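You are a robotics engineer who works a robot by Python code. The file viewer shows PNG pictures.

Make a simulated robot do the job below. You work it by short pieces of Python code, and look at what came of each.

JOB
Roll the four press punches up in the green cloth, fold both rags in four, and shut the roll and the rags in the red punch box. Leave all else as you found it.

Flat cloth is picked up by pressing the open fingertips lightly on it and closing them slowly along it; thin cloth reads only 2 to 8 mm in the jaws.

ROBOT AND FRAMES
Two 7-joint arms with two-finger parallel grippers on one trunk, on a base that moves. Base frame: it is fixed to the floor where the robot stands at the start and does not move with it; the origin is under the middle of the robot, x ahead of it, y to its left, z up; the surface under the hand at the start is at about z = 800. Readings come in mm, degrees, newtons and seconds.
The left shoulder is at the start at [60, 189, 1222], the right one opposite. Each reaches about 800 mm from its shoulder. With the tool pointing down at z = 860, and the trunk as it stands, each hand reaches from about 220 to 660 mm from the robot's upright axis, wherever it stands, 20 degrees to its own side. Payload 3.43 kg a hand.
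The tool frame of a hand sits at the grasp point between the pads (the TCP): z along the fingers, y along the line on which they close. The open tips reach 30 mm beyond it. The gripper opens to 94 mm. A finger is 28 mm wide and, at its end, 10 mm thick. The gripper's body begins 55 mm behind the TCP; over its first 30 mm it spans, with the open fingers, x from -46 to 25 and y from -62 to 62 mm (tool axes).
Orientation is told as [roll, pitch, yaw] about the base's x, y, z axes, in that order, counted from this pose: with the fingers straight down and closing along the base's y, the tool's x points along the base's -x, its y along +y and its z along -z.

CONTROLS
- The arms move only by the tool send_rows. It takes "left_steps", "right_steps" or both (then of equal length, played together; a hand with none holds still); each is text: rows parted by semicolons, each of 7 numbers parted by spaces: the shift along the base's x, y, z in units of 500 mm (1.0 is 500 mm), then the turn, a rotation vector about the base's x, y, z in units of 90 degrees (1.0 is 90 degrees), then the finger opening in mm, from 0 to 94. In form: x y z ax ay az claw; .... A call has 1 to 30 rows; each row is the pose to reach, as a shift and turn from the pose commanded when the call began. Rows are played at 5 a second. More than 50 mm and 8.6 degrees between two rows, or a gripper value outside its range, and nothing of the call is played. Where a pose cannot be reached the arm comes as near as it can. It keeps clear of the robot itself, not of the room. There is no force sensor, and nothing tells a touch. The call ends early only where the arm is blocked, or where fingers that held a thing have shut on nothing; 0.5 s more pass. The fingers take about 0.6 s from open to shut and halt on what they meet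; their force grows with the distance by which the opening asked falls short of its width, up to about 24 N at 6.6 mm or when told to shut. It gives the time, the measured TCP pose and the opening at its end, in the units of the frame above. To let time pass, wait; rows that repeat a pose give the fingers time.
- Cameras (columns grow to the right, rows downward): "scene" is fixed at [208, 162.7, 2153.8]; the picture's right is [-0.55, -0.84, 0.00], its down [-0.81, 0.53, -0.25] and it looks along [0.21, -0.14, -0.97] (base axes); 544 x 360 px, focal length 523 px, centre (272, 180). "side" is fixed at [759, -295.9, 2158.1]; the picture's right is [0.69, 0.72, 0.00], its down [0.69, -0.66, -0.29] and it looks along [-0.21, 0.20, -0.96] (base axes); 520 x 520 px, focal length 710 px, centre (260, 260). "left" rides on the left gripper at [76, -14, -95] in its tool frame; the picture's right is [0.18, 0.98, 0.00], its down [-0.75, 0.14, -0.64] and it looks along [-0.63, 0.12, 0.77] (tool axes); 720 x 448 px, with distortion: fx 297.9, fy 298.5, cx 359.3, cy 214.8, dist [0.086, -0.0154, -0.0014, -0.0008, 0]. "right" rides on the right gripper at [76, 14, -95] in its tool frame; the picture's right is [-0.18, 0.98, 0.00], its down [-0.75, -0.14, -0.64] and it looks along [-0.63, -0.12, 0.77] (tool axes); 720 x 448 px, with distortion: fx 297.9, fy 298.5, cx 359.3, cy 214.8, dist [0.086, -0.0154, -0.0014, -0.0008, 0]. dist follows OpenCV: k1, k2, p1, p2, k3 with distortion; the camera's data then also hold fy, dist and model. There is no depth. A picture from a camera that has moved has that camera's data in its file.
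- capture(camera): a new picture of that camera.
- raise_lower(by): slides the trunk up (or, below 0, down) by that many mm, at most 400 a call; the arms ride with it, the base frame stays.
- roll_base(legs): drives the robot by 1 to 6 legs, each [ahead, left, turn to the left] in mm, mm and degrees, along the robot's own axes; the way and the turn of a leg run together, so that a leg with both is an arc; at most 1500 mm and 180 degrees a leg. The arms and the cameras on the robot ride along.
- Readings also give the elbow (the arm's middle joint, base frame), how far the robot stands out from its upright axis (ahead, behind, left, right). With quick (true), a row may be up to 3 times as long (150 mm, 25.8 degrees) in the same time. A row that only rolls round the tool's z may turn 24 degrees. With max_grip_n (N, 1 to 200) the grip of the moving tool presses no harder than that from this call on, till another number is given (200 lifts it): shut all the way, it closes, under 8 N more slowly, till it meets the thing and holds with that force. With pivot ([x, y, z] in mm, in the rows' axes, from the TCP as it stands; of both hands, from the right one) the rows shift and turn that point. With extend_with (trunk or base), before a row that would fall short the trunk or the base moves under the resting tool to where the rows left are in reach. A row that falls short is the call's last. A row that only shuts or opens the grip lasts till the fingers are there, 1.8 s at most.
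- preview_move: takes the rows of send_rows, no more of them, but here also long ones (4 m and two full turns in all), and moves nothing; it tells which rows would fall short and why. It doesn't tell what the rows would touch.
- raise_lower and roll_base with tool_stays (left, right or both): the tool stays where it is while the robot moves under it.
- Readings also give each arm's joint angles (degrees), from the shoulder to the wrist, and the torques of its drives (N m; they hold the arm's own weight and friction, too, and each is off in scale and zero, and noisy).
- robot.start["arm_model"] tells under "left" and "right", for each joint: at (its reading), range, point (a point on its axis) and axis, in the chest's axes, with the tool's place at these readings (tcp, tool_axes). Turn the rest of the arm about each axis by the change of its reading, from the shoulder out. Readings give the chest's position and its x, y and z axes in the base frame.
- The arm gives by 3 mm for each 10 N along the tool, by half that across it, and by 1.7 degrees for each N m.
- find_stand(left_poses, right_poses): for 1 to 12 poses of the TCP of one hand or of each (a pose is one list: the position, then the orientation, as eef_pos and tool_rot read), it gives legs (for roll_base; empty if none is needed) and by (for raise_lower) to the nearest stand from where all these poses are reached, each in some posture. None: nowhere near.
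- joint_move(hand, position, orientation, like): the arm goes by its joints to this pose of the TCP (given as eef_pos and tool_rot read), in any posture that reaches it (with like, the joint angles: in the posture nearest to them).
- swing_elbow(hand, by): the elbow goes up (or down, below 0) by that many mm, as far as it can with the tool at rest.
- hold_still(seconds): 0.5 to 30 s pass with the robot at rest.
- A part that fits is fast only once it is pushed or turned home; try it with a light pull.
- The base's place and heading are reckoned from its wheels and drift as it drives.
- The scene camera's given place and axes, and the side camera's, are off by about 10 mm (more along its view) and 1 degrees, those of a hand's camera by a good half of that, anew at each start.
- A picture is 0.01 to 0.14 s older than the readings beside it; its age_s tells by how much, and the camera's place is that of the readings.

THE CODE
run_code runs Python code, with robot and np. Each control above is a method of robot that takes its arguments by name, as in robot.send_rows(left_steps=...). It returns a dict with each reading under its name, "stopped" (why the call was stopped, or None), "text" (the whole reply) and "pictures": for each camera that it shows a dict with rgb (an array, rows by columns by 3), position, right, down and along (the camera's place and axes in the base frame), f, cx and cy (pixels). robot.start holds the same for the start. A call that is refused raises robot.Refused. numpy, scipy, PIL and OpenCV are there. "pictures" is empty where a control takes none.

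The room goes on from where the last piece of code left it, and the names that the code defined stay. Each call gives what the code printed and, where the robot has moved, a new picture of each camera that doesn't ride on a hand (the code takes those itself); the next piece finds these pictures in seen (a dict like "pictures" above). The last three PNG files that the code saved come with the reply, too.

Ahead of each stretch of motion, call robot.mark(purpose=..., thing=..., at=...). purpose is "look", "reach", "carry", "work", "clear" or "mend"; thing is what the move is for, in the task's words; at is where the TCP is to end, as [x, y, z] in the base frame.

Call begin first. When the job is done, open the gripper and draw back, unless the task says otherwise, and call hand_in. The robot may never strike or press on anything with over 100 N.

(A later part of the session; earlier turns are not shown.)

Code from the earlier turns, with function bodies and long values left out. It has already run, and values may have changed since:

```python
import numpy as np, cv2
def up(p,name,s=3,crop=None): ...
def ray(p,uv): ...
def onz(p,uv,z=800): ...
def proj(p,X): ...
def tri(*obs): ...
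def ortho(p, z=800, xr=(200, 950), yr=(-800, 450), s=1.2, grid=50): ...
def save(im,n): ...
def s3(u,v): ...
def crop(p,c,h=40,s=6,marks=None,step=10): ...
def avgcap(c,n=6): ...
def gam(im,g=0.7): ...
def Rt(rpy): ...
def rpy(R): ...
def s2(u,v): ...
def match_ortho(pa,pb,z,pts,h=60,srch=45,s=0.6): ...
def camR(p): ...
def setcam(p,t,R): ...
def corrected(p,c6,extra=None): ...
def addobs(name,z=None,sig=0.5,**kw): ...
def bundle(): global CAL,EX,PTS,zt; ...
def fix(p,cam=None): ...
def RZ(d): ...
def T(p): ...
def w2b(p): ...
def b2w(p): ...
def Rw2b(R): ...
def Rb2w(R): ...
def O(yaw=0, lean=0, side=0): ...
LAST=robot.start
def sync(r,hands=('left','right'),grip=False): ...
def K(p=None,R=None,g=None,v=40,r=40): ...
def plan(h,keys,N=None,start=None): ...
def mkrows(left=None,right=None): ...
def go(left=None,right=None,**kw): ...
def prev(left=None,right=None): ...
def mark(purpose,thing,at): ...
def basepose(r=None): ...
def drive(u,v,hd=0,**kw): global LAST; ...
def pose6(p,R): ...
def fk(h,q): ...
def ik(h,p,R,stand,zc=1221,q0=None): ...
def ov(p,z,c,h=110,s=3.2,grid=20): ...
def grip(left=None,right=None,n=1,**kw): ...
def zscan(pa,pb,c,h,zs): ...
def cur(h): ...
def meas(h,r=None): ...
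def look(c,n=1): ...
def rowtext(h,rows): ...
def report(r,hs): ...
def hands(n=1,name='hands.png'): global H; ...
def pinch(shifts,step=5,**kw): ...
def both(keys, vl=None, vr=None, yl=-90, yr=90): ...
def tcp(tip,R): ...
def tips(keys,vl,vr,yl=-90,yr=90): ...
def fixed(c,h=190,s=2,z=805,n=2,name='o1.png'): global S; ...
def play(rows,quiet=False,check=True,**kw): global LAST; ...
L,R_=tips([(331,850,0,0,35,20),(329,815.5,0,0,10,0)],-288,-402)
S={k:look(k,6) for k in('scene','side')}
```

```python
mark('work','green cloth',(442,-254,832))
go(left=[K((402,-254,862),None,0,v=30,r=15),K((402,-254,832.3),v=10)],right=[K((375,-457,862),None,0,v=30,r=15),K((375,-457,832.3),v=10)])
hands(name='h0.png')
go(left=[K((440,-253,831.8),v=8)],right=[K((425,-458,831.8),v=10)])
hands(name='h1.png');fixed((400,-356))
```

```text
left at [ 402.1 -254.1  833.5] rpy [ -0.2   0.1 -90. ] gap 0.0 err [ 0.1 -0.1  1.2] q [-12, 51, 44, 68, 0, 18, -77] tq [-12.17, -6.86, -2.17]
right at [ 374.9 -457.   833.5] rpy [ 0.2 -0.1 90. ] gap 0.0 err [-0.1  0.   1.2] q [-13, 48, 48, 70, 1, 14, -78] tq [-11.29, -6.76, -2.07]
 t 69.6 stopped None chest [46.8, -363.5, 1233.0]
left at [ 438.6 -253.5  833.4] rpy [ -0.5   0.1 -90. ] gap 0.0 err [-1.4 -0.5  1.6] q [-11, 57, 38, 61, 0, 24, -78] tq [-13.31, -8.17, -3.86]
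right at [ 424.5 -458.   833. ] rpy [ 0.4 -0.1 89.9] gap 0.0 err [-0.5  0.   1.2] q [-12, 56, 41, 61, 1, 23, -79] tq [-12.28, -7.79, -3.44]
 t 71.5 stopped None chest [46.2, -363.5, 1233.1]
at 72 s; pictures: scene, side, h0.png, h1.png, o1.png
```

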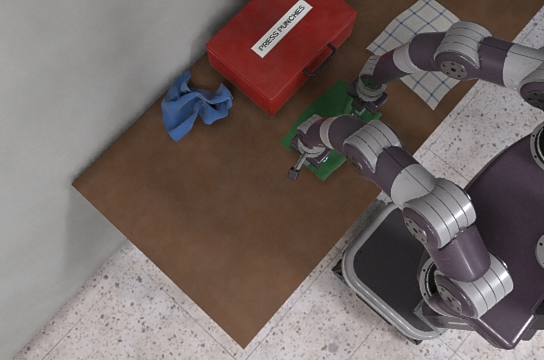

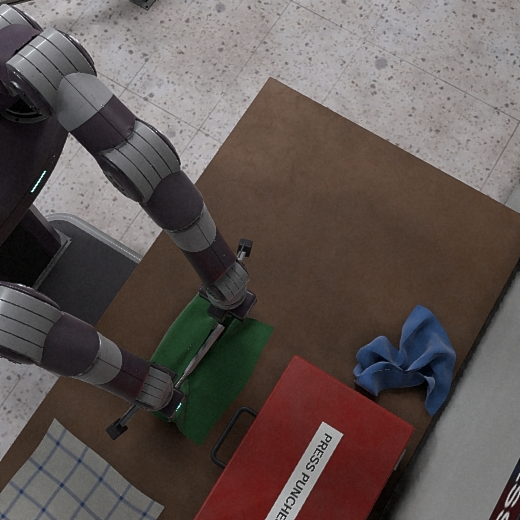

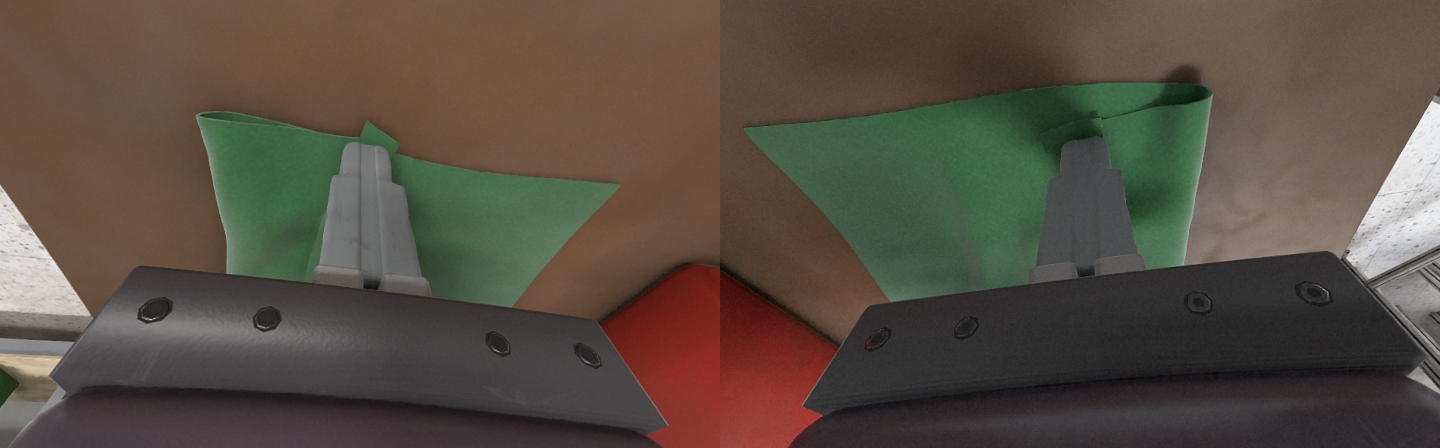

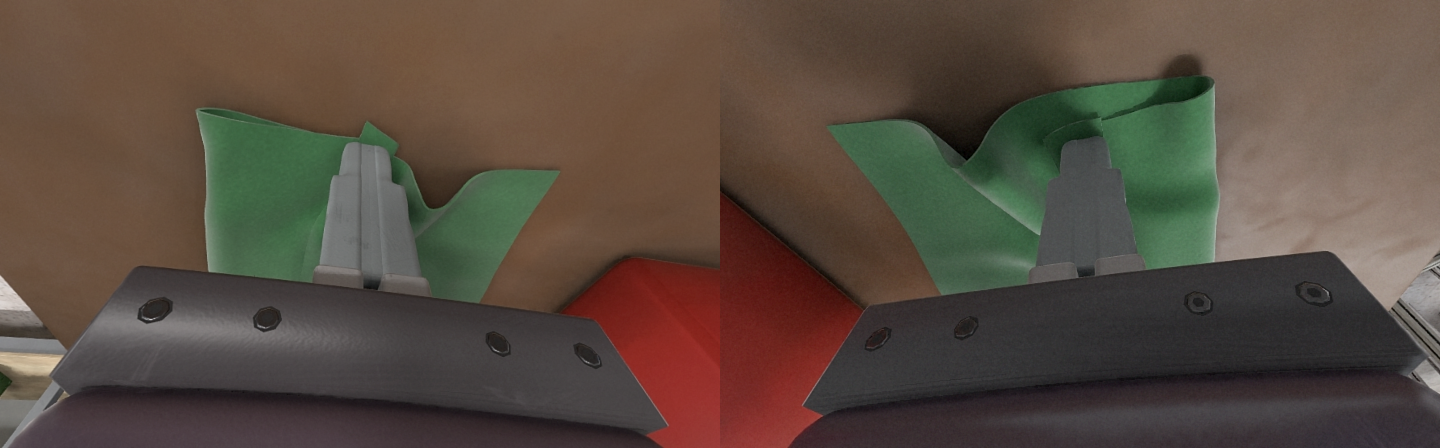

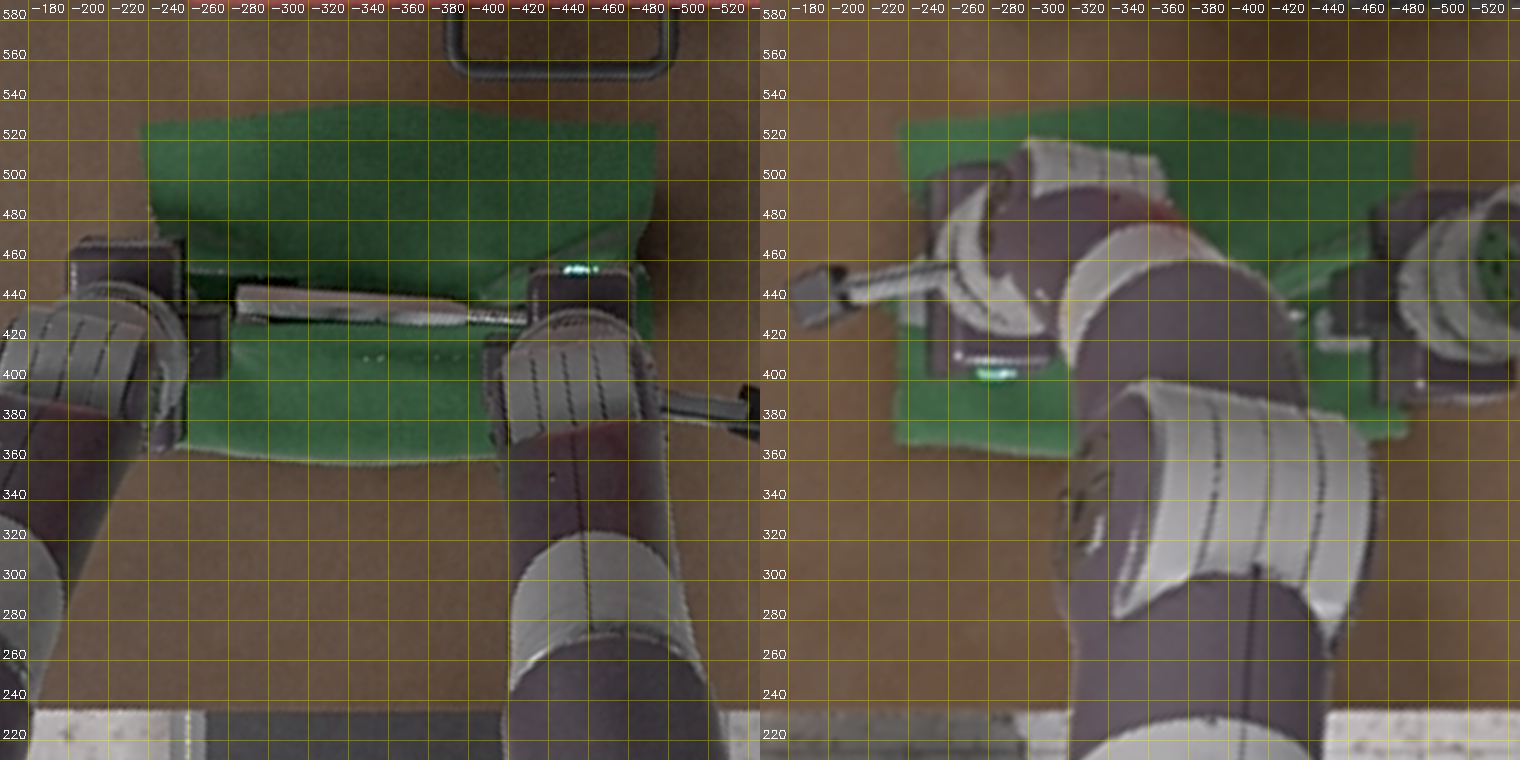

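```python
mark('mend','green cloth',(385,-254,832))
go(left=[K((383,-254,831.8),v=14)],right=[K((372,-458,831.8),v=14)])
mark('work','green cloth',(350,-350,885))
go(left=[K((383,-254,875),None,0,v=30,r=20),K((345,-350,890),O(0),46)],right=[K((372,-458,875),None,0,v=30,r=20),K((400,-500,905),None,90)])
hands(3)
S={k:look(k,6) for k in('scene','side')}
save(np.hstack([gam(ortho(S['side'],812,(280,540),(-510,-200),2.4,20),.6),gam(ortho(H['left'],812,(280,540),(-510,-200),2.4,20),.7)]),'o2.png')
save(gam(ortho(H['right'],812,(280,540),(-510,-200),3,20),.7),'o1.png')
```

```text
left at [ 385.7 -254.6  833.6] rpy [  0.2   0.  -90. ] gap 0.0 err [ 2.7 -0.6  1.8] q [-13, 49, 46, 71, 0, 14, -76] tq [-9.96, -4.52, -0.48]
right at [ 374.1 -458.   833.4] rpy [ 0.  -0.2 90. ] gap 0.0 err [ 2.1 -0.   1.6] q [-13, 48, 48, 71, 1, 13, -78] tq [-9.65, -5.08, -0.67]
 t 73.1 stopped None chest [47.2, -363.1, 1232.8]
left at [ 344.8 -350.5  889. ] rpy [ 0.1  0.3 -0. ] gap 47.0 err [-0.2 -0.5 -1. ] q [-29, 38, 45, 79, 0, 18, 29] tq [-13.04, -8.26, -2.77]
right at [ 400.1 -500.6  904.7] rpy [ 0.2 -0.4 89.9] gap 90.2 err [ 0.1 -0.6 -0.3] q [-6, 37, 45, 77, 1, 21, -85] tq [-12.04, -8.4, -2.88]
 t 76.5 stopped None chest [47.6, -363.4, 1232.7]
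at 77 s; pictures: scene, side, hands.png, o2.png, o1.png
```

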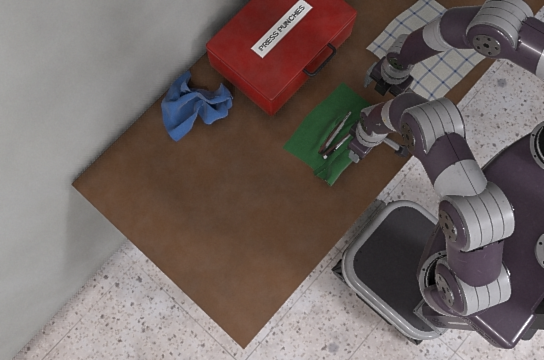

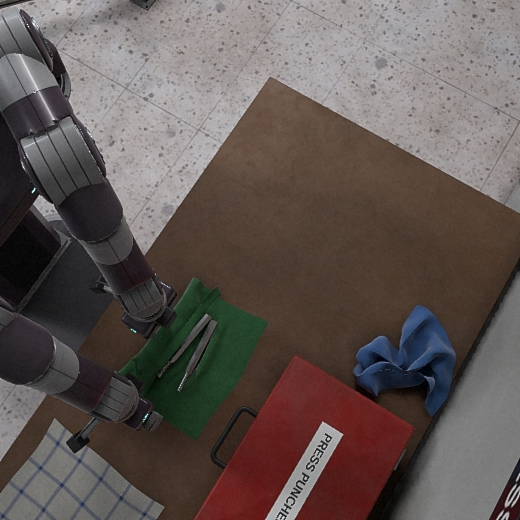

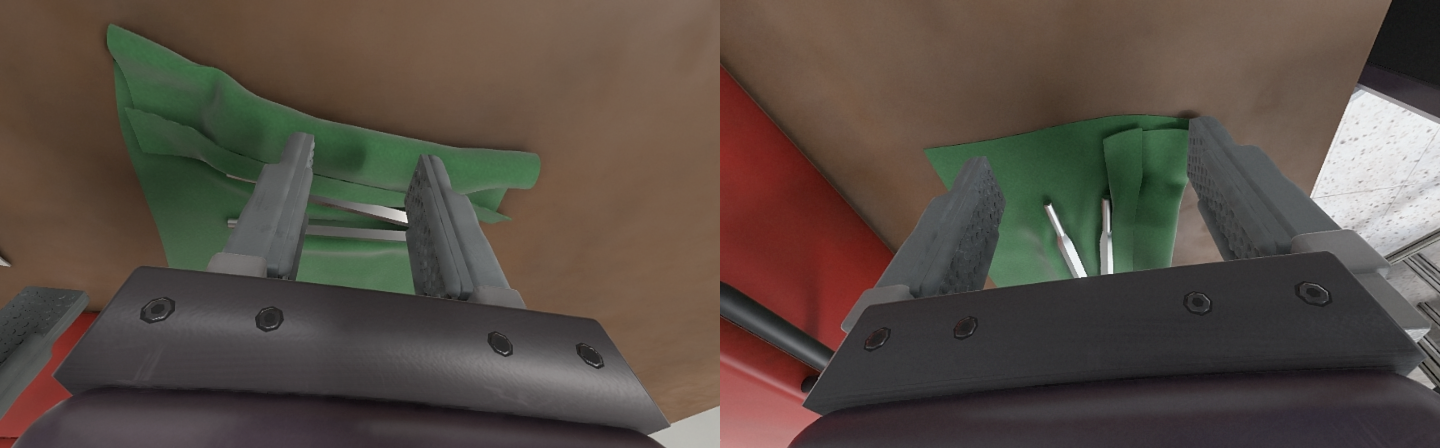

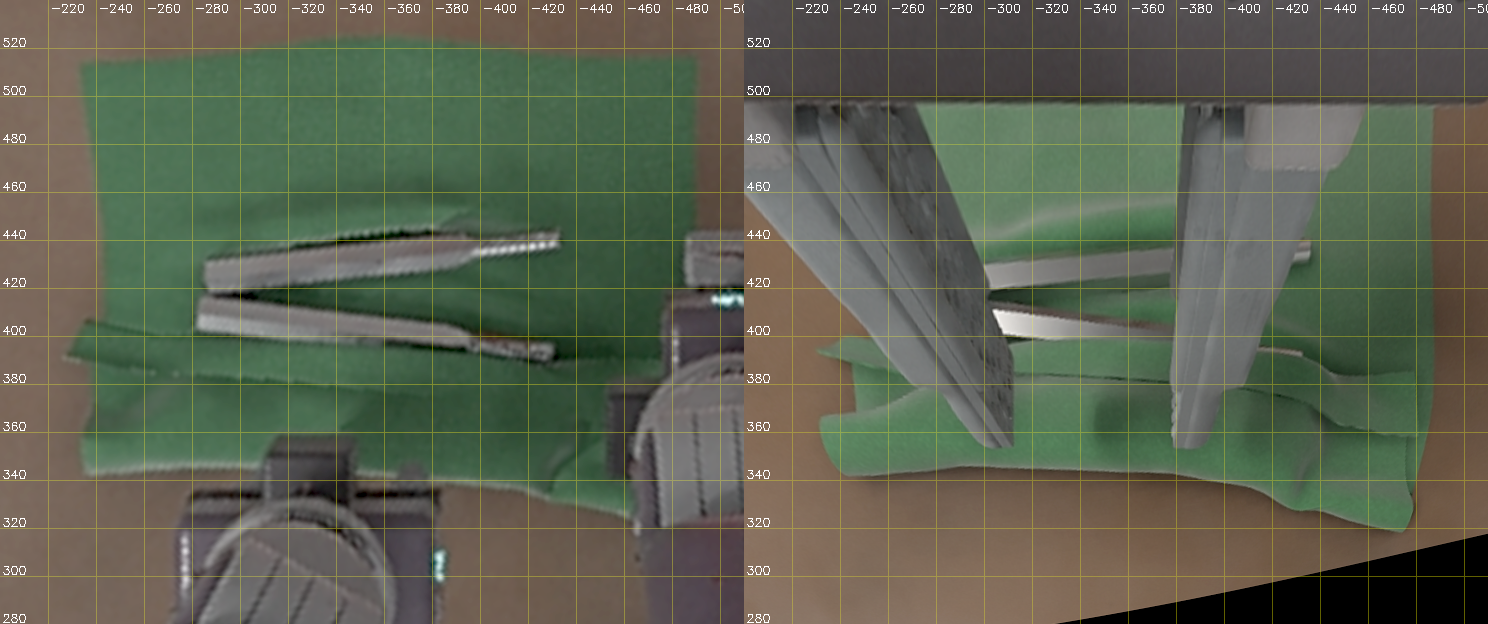

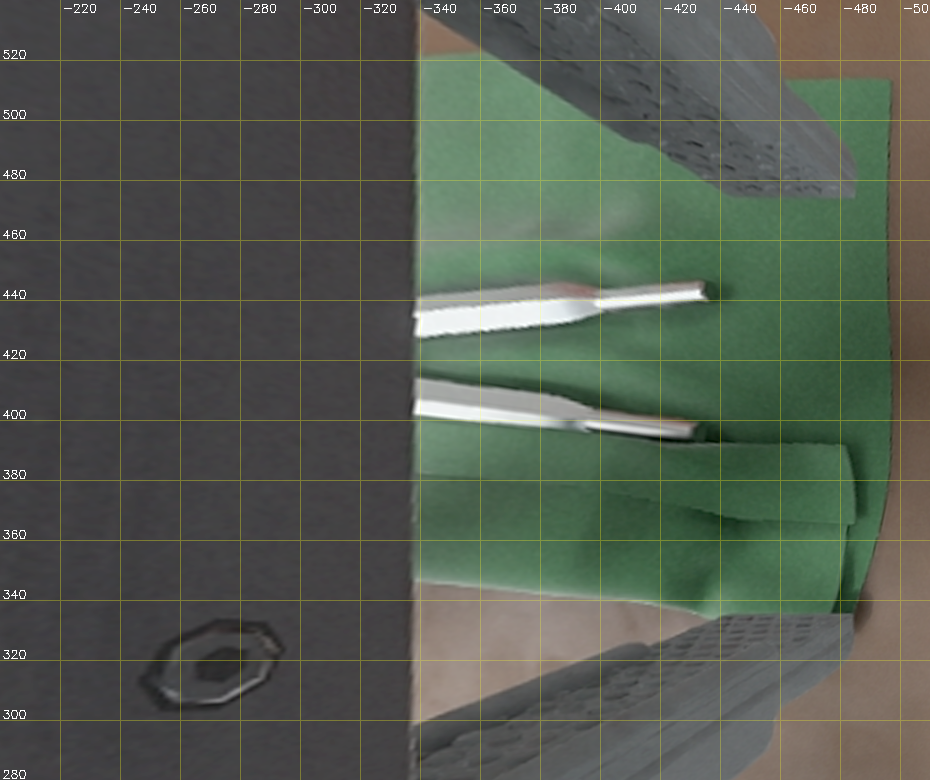

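```python
mark('mend','press punches',(415,-345,836))
go(left=[K((464,-345,880),None,46,v=40,r=25),K((464,-345,836),v=18,r=4),K((415,-345,836),v=10,r=0)],right=[K((400,-520,910),None,90)])
hands(name='h0.png')
mark('work','green cloth',(350,-352,860))
go(left=[K((419,-345,866),v=20,r=15),K((351,-352,866),v=30)])
hands(3)
S={k:look(k,6) for k in('scene','side')}
save(np.hstack([gam(ortho(S['side'],812,(280,540),(-510,-200),2.4,20),.6),gam(ortho(H['left'],814,(280,540),(-510,-200),2.4,20),.7)]),'o2.png')
```

```text
left at [ 415.3 -345.8  835.3] rpy [ 0.2  0.2 -0. ] gap 43.8 err [ 0.3 -0.8 -0.7] q [-24, 58, 37, 61, 0, 25, 24] tq [-13.63, -7.81, -3.22]
right at [ 400.8 -520.9  910.1] rpy [ 0.2 -0.4 89.9] gap 90.2 err [ 0.8 -0.9  0.1] q [-3, 36, 45, 78, 1, 21, -88] tq [-12.03, -8.3, -3.1]
 t 79.2 stopped None chest [48.1, -363.9, 1232.8]
left at [ 350.6 -352.4  865.2] rpy [ 0.   0.3 -0. ] gap 47.0 err [-0.4 -0.4 -0.8] q [-29, 44, 44, 75, 0, 17, 28] tq [-12.99, -8.65, -3.65]
 t 80.7 stopped None chest [47.5, -363.9, 1232.7]
at 81 s; pictures: scene, side, h0.png, hands.png, o2.png
```

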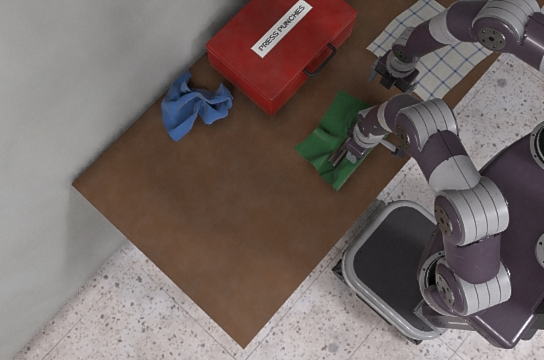

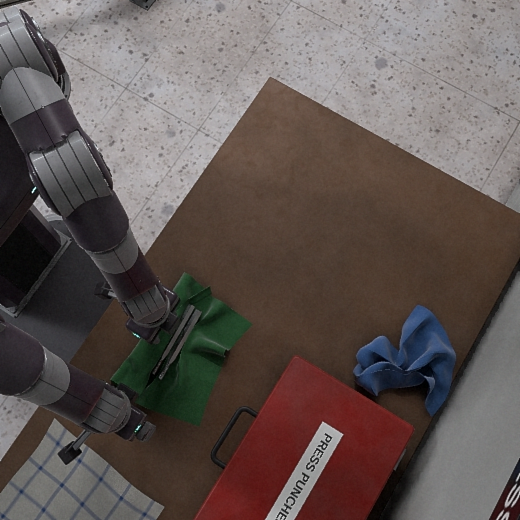

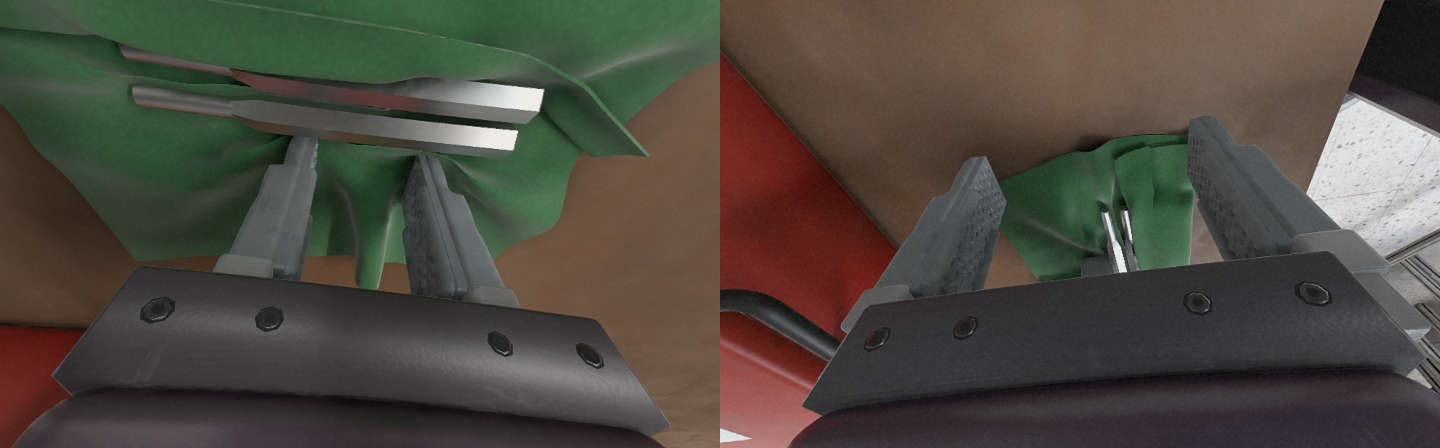

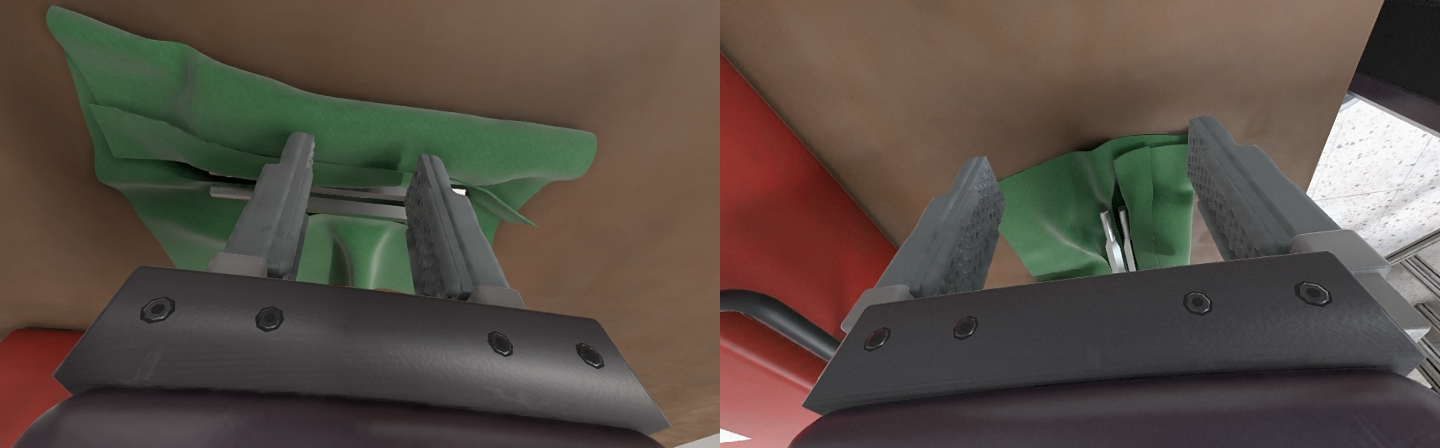

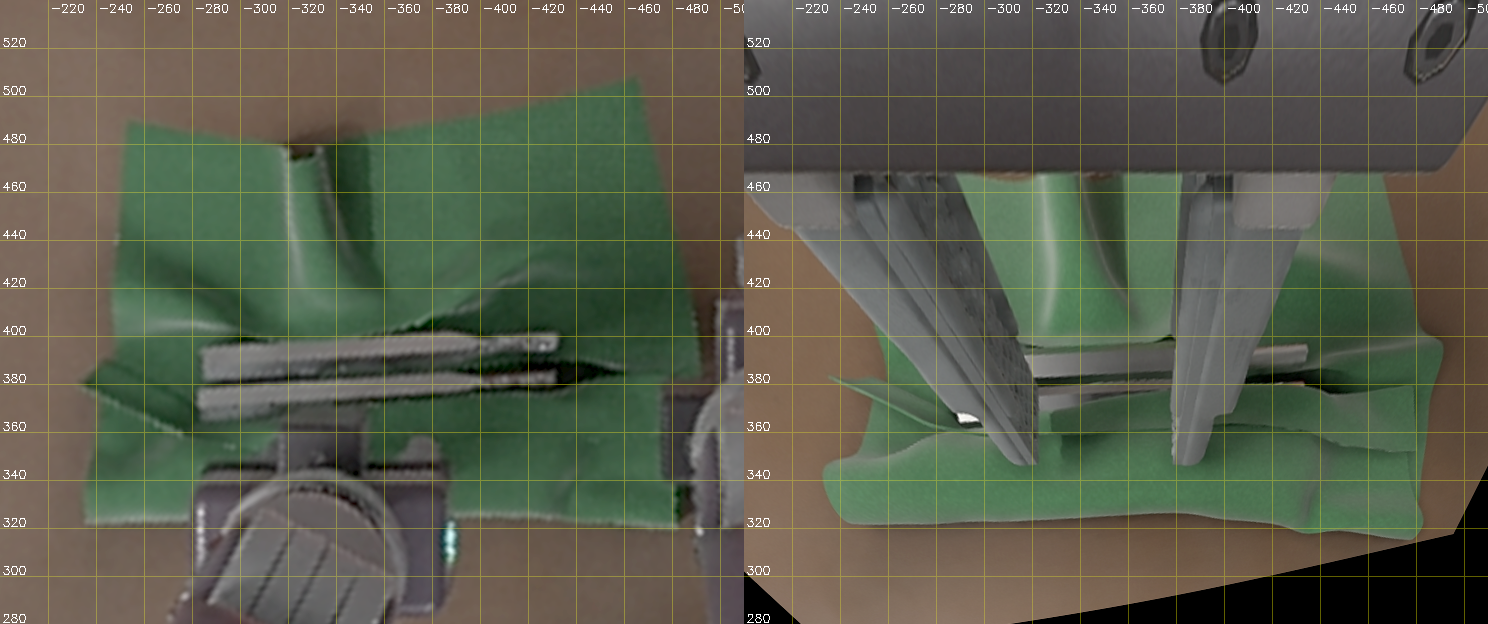

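```python
save(gam(crop(H['left'],(330,150),(300,150),2.6,step=50),.7),'o1.png')
save(gam(crop(H['right'],(380,200),(130,90),5,step=20),.7),'o2.png')
save(np.hstack([gam(crop(S['side'],(182,350),(85,85),4.5),.55),gam(crop(S['scene'],(342,140),(55,55),7)[:765],.55)]),'o3.png')
```

```text
at 81 s; pictures: o1.png, o2.png, o3.png
```

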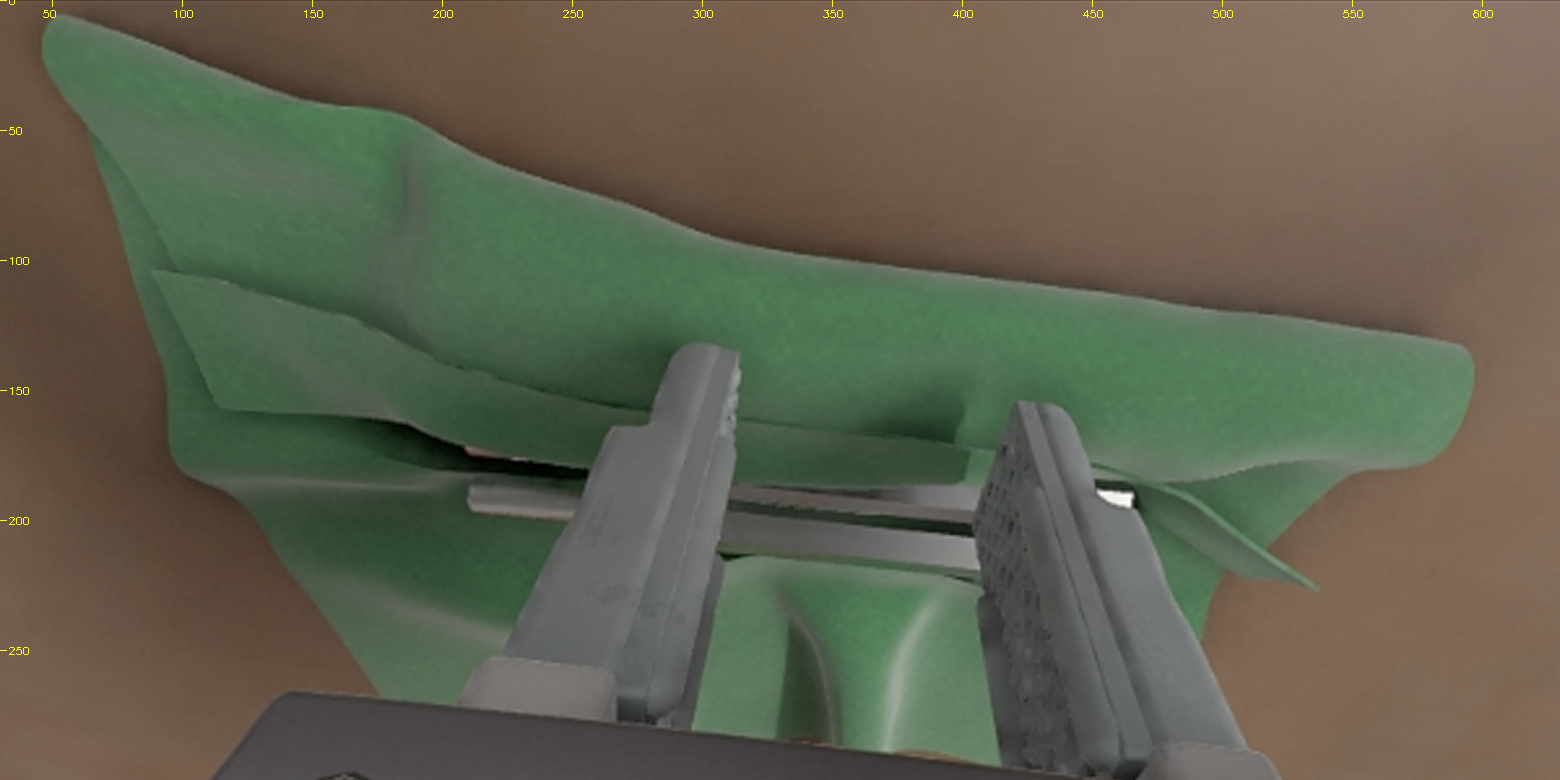

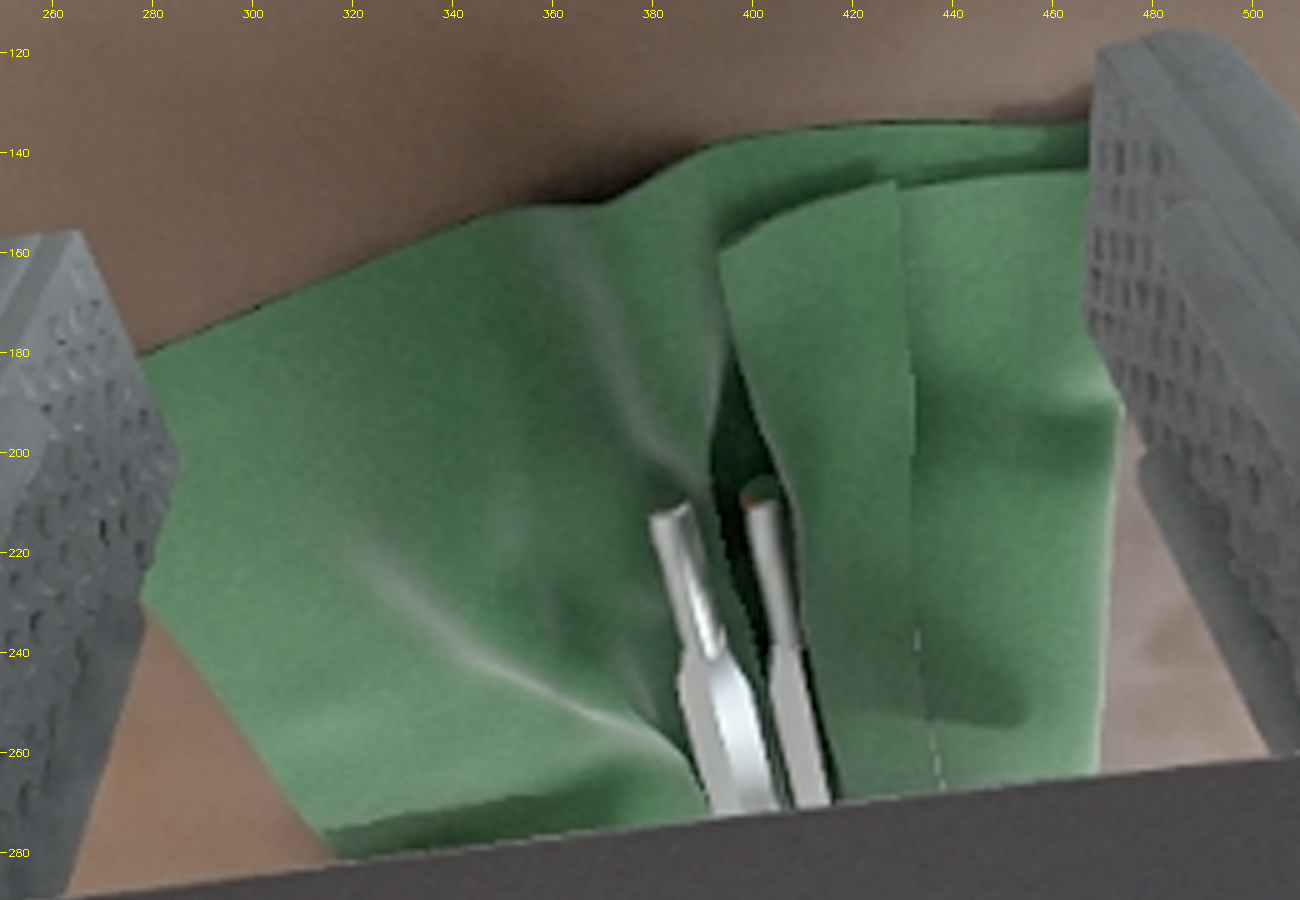

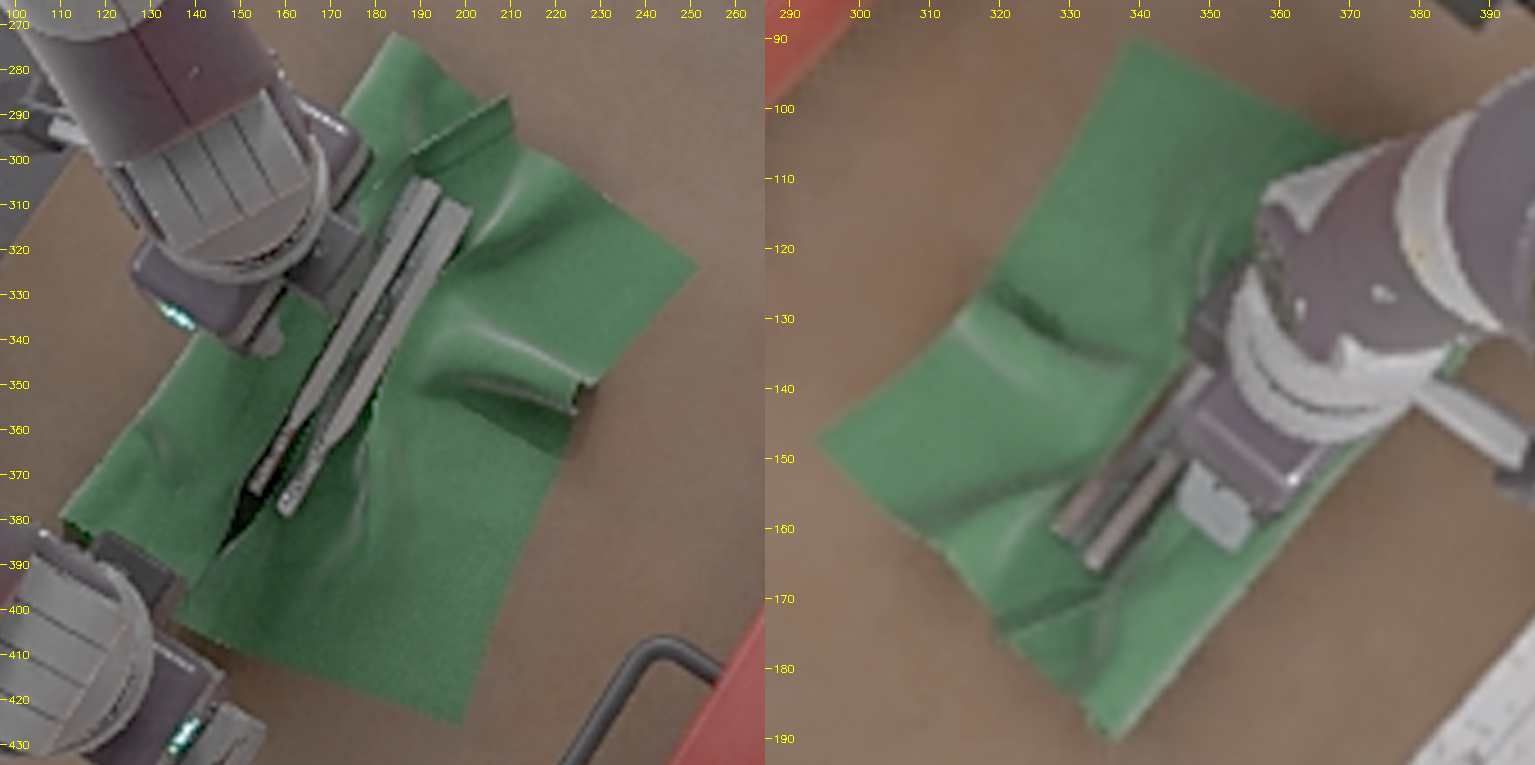

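```python
mark('mend','green cloth',(344,-342,844))
go(left=[K((344,-342,854),None,28,v=14,r=5),K((344,-342,843.8),v=7)])
hands(name='h0.png')
```

```text
left at [ 344.3 -342.8  846.3] rpy [-0.2  0.2 -0. ] gap 27.8 err [ 0.3 -0.8  2.5] q [-28, 46, 46, 75, 1, 14, 27] tq [-11.01, -6.21, -1.8]
 t 81.7 stopped None chest [47.0, -364.0, 1233.0]
at 82 s; pictures: scene, side, h0.png
```

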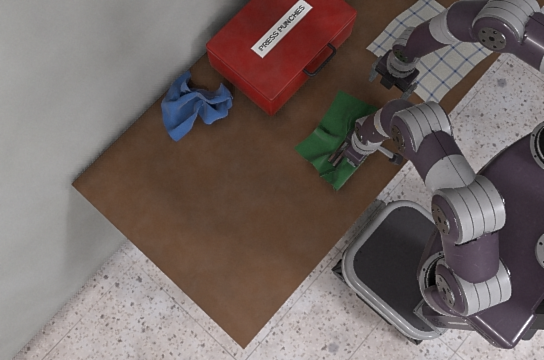

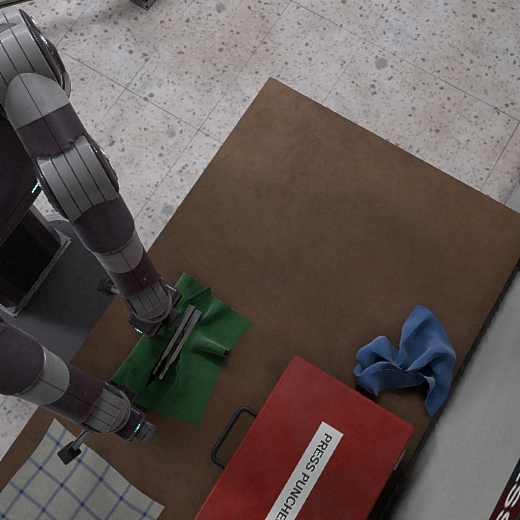

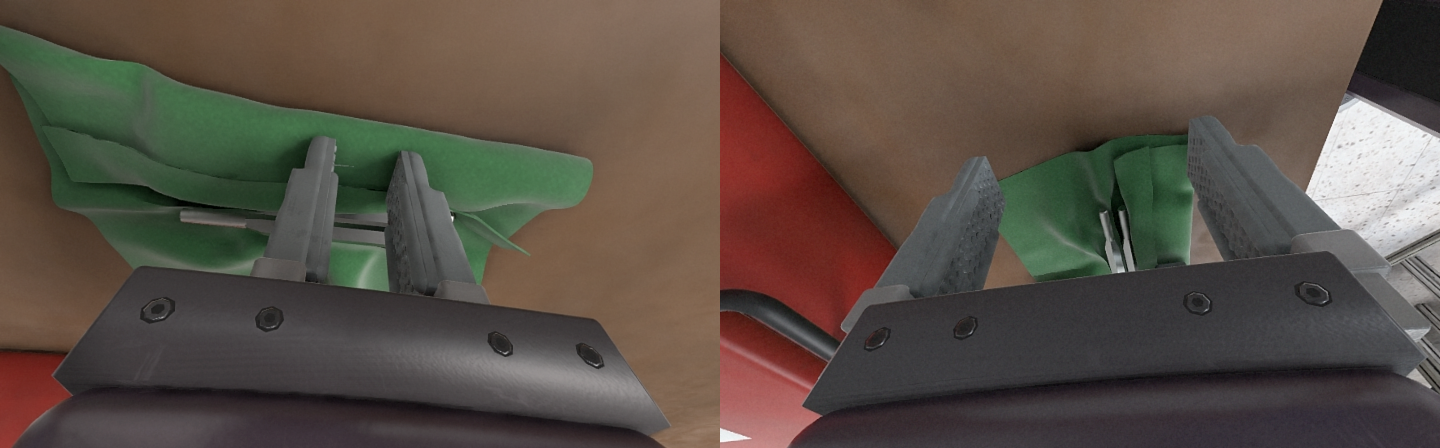

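```python
pinch({'left':(0,0,0)})
hands(name='h0.png')
if LAST['left_finger_gap']>1:
    R=O(0,18)
    go(left=[K(tcp((350,-342,831),R),R,0,v=6)])
hands(name='h1.png');fixed((400,-356))
```

```text
left at [ 344.7 -343.1  846.4] rpy [ 0.2  0.  -0. ] gap 2.6 err [ 0.7 -1.1  2.6] q [-28, 46, 46, 75, -1, 14, 29] tq [-10.25, -5.99, -2.08]
 t 84.7 stopped None chest [47.2, -364.0, 1232.8]
left at [ 341.7 -343.   858.9] rpy [ -0.3 -17.7  -0. ] gap 2.2 err [ 1.  -1.  -0.6] q [-34, 17, 97, 44, -54, 12, 86] tq [-10.51, -8.84, -3.76]
 t 86.0 stopped None chest [47.5, -363.9, 1232.8]
at 86 s; pictures: scene, side, h0.png, h1.png, o1.png
```

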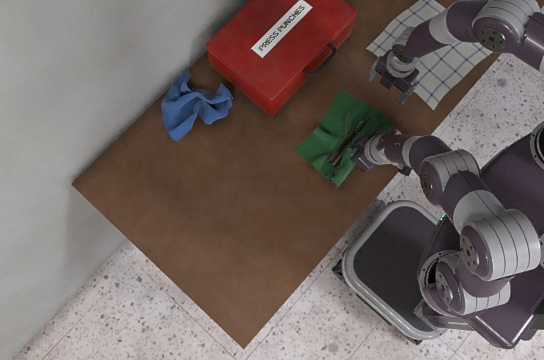

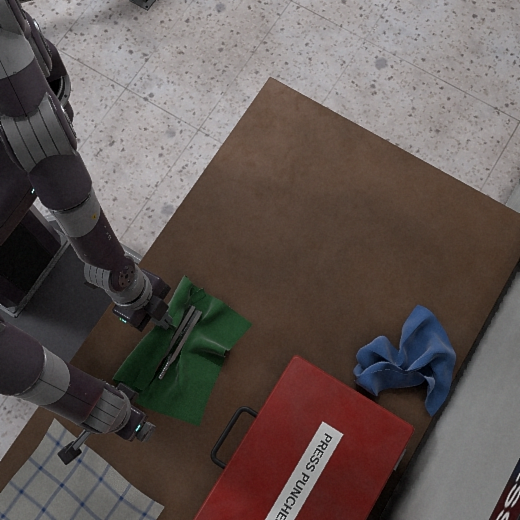

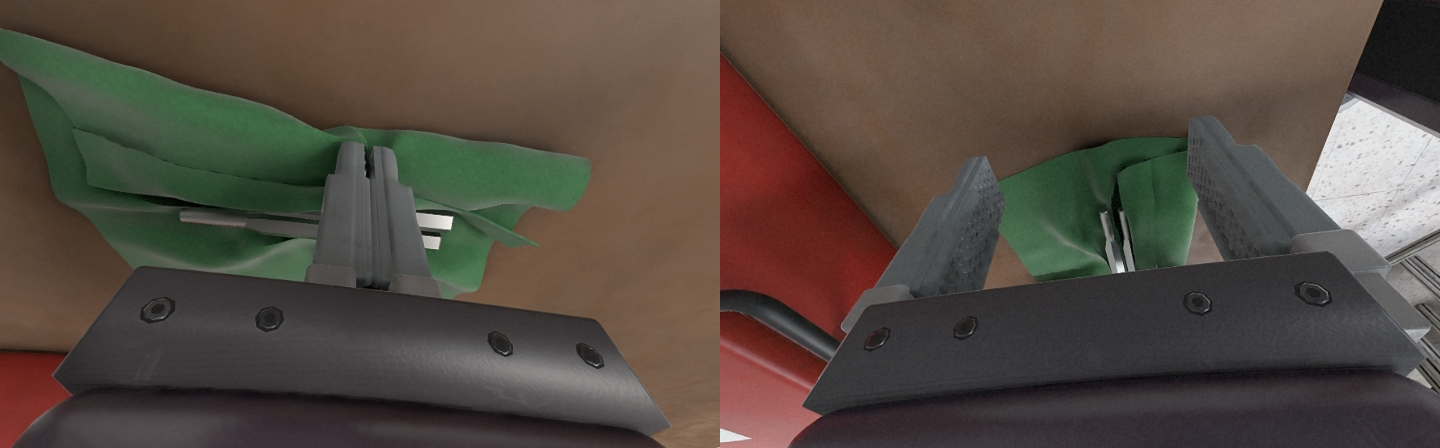

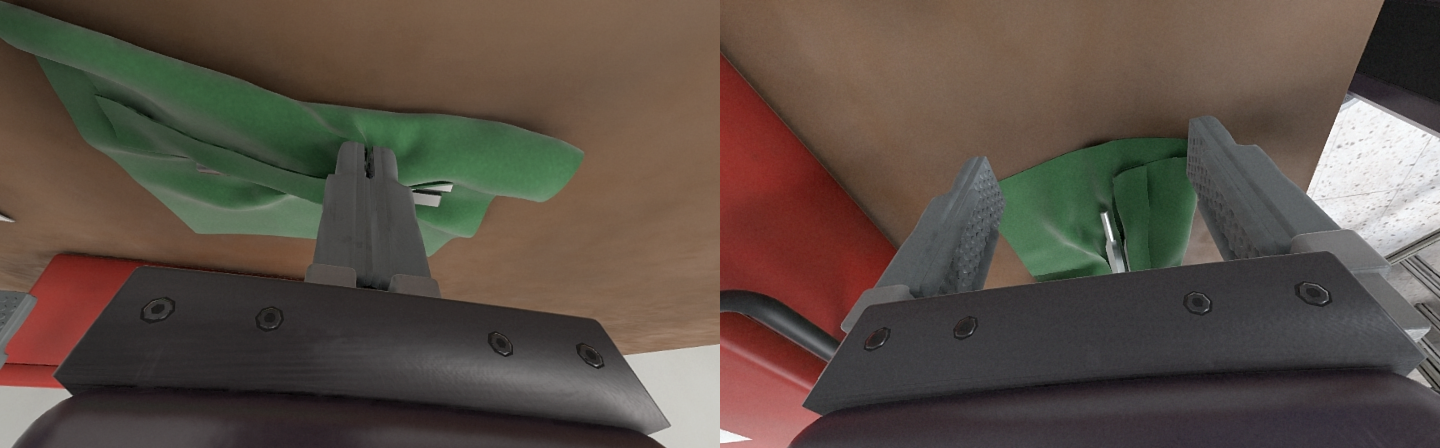

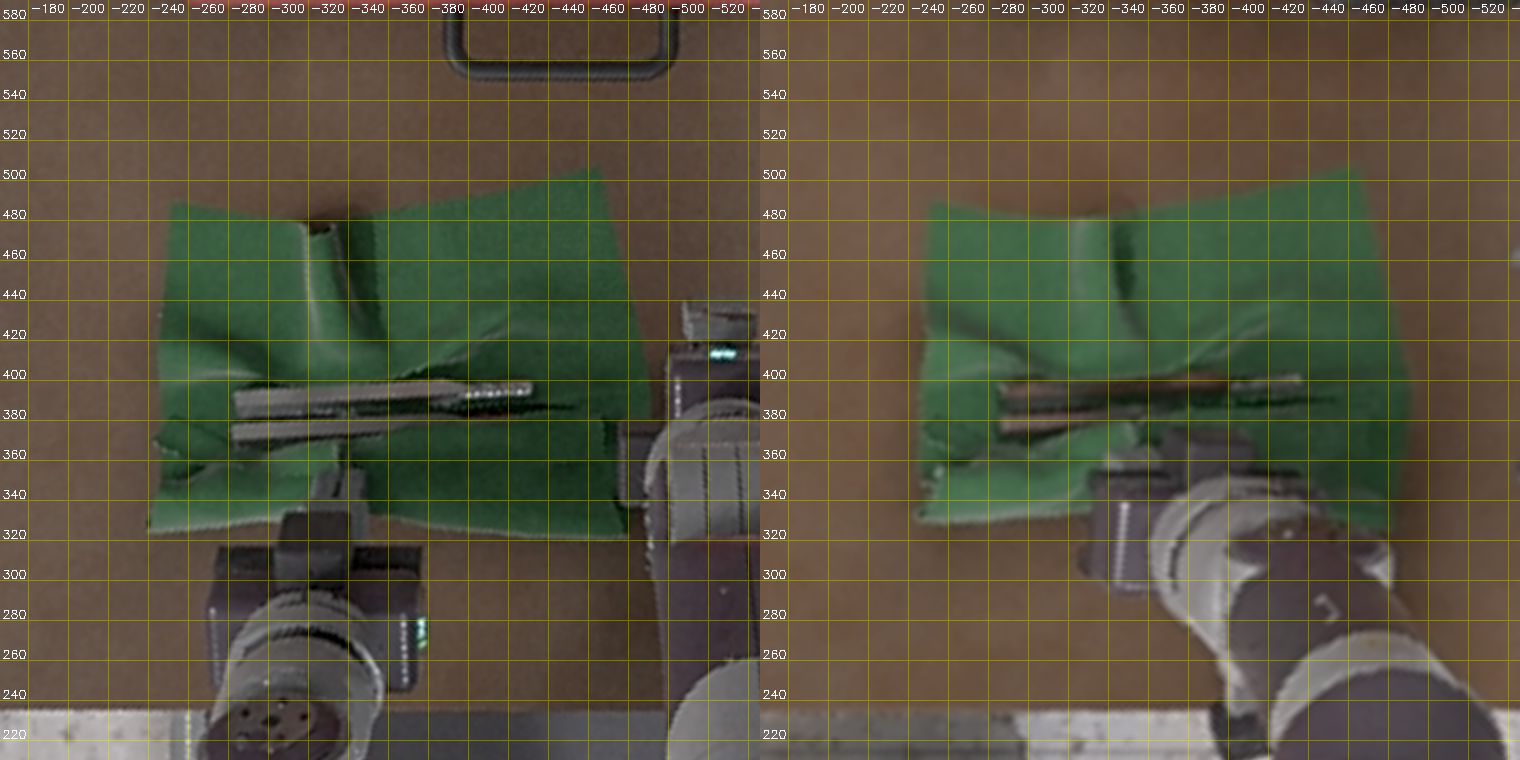

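```python
R1=O(0,18,14);R2=O(0,8,12)
mark('mend','green cloth',(378,-340,865))
go(left=[K(tcp((354,-340,848),R1),R1,0,v=9,r=8),K(tcp((378,-338,840),R2),R2,0,v=8)])
hands(name='h1.png');fixed((400,-356))
```

```text
left at [ 373.4 -344.4  868.6] rpy [12.1 -7.5 -1.8] gap 2.2 err [-0.4 -0.2 -0.5] q [-34, 35, 69, 48, -29, 31, 58] tq [-13.8, -8.84, -4.24]
 t 87.8 stopped None chest [47.5, -364.0, 1232.8]
at 88 s; pictures: scene, side, h1.png, o1.png
```

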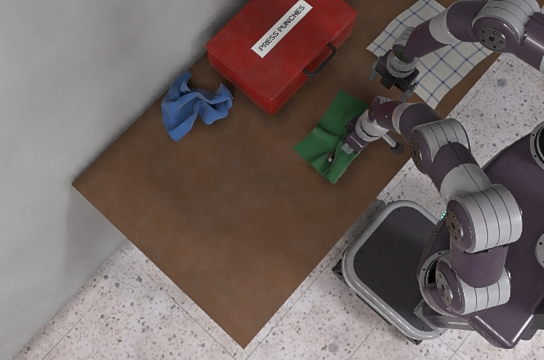

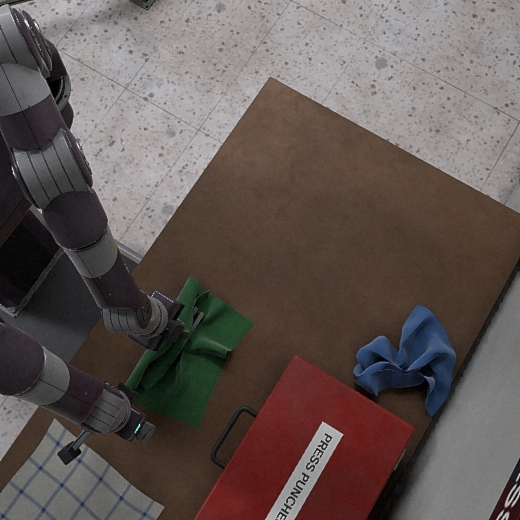

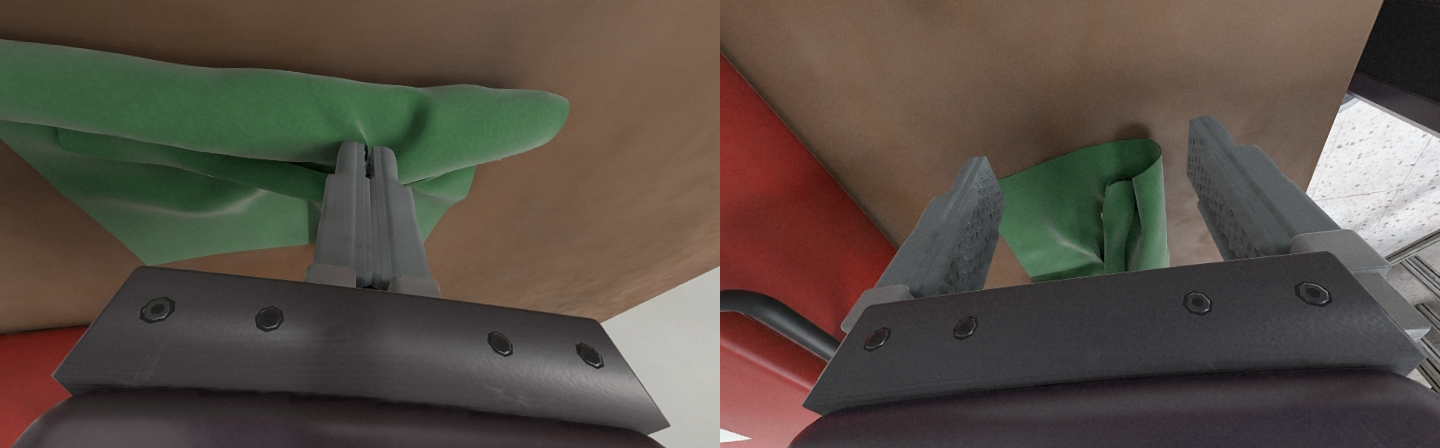

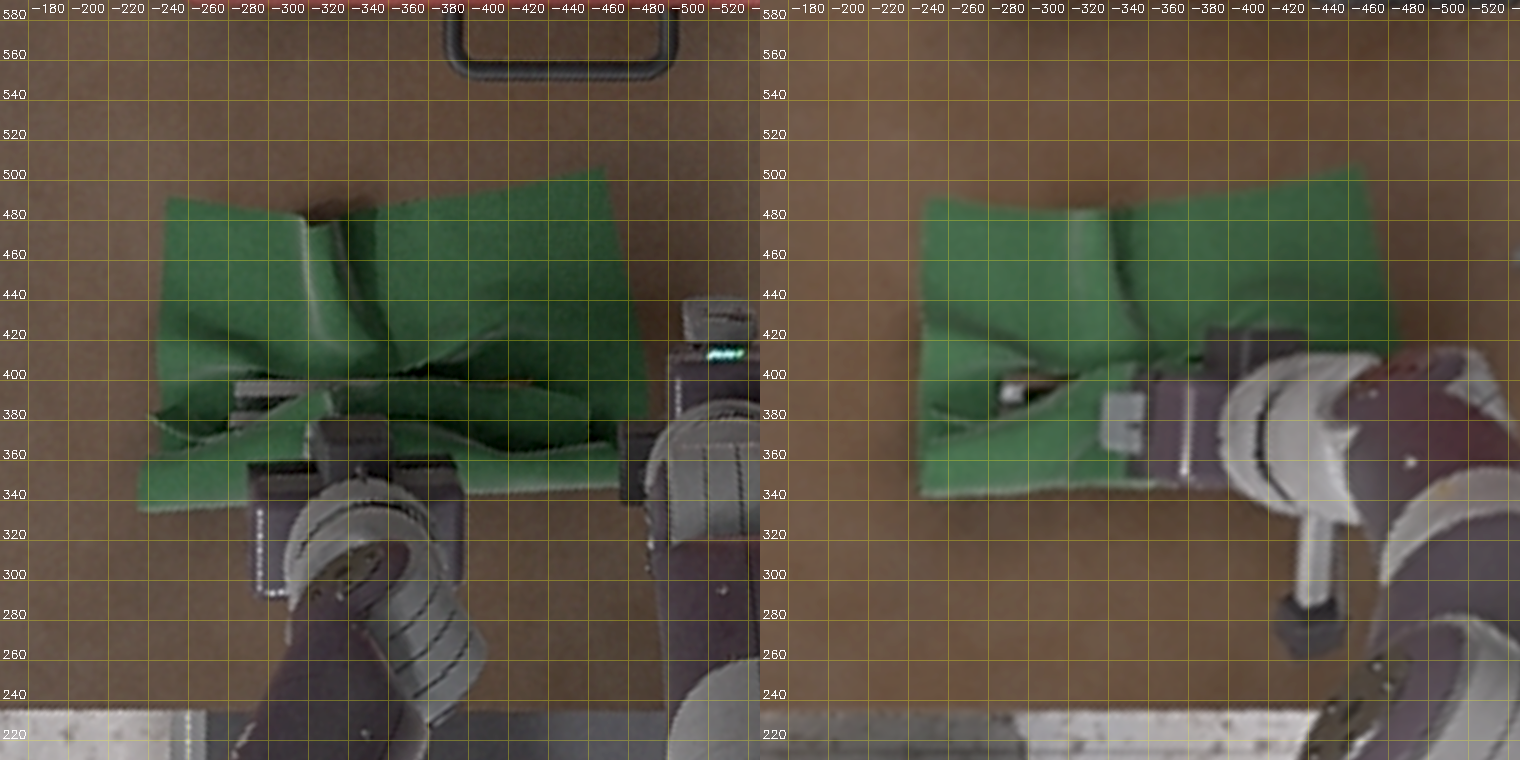

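```python
R1=O(-14,0,10);R2=O(-14,-12,4)
mark('work','green cloth',(405,-340,860))
go(left=[K(tcp((392,-338,842),R1),R1,0,v=8,r=8),K(tcp((403,-340,832),R2),R2,0,v=7)])
hands(name='h1.png');fixed((400,-356))
```

```text
left at [ 409.  -341.9  860.8] rpy [  0.9  12.8 -13.7] gap 2.2 err [-0.2  0.2 -0.5] q [-23, 56, 45, 41, 2, 50, 8] tq [-15.81, -9.32, -3.88]
 t 89.6 stopped None chest [48.0, -363.8, 1232.8]
at 90 s; pictures: scene, side, h1.png, o1.png
```

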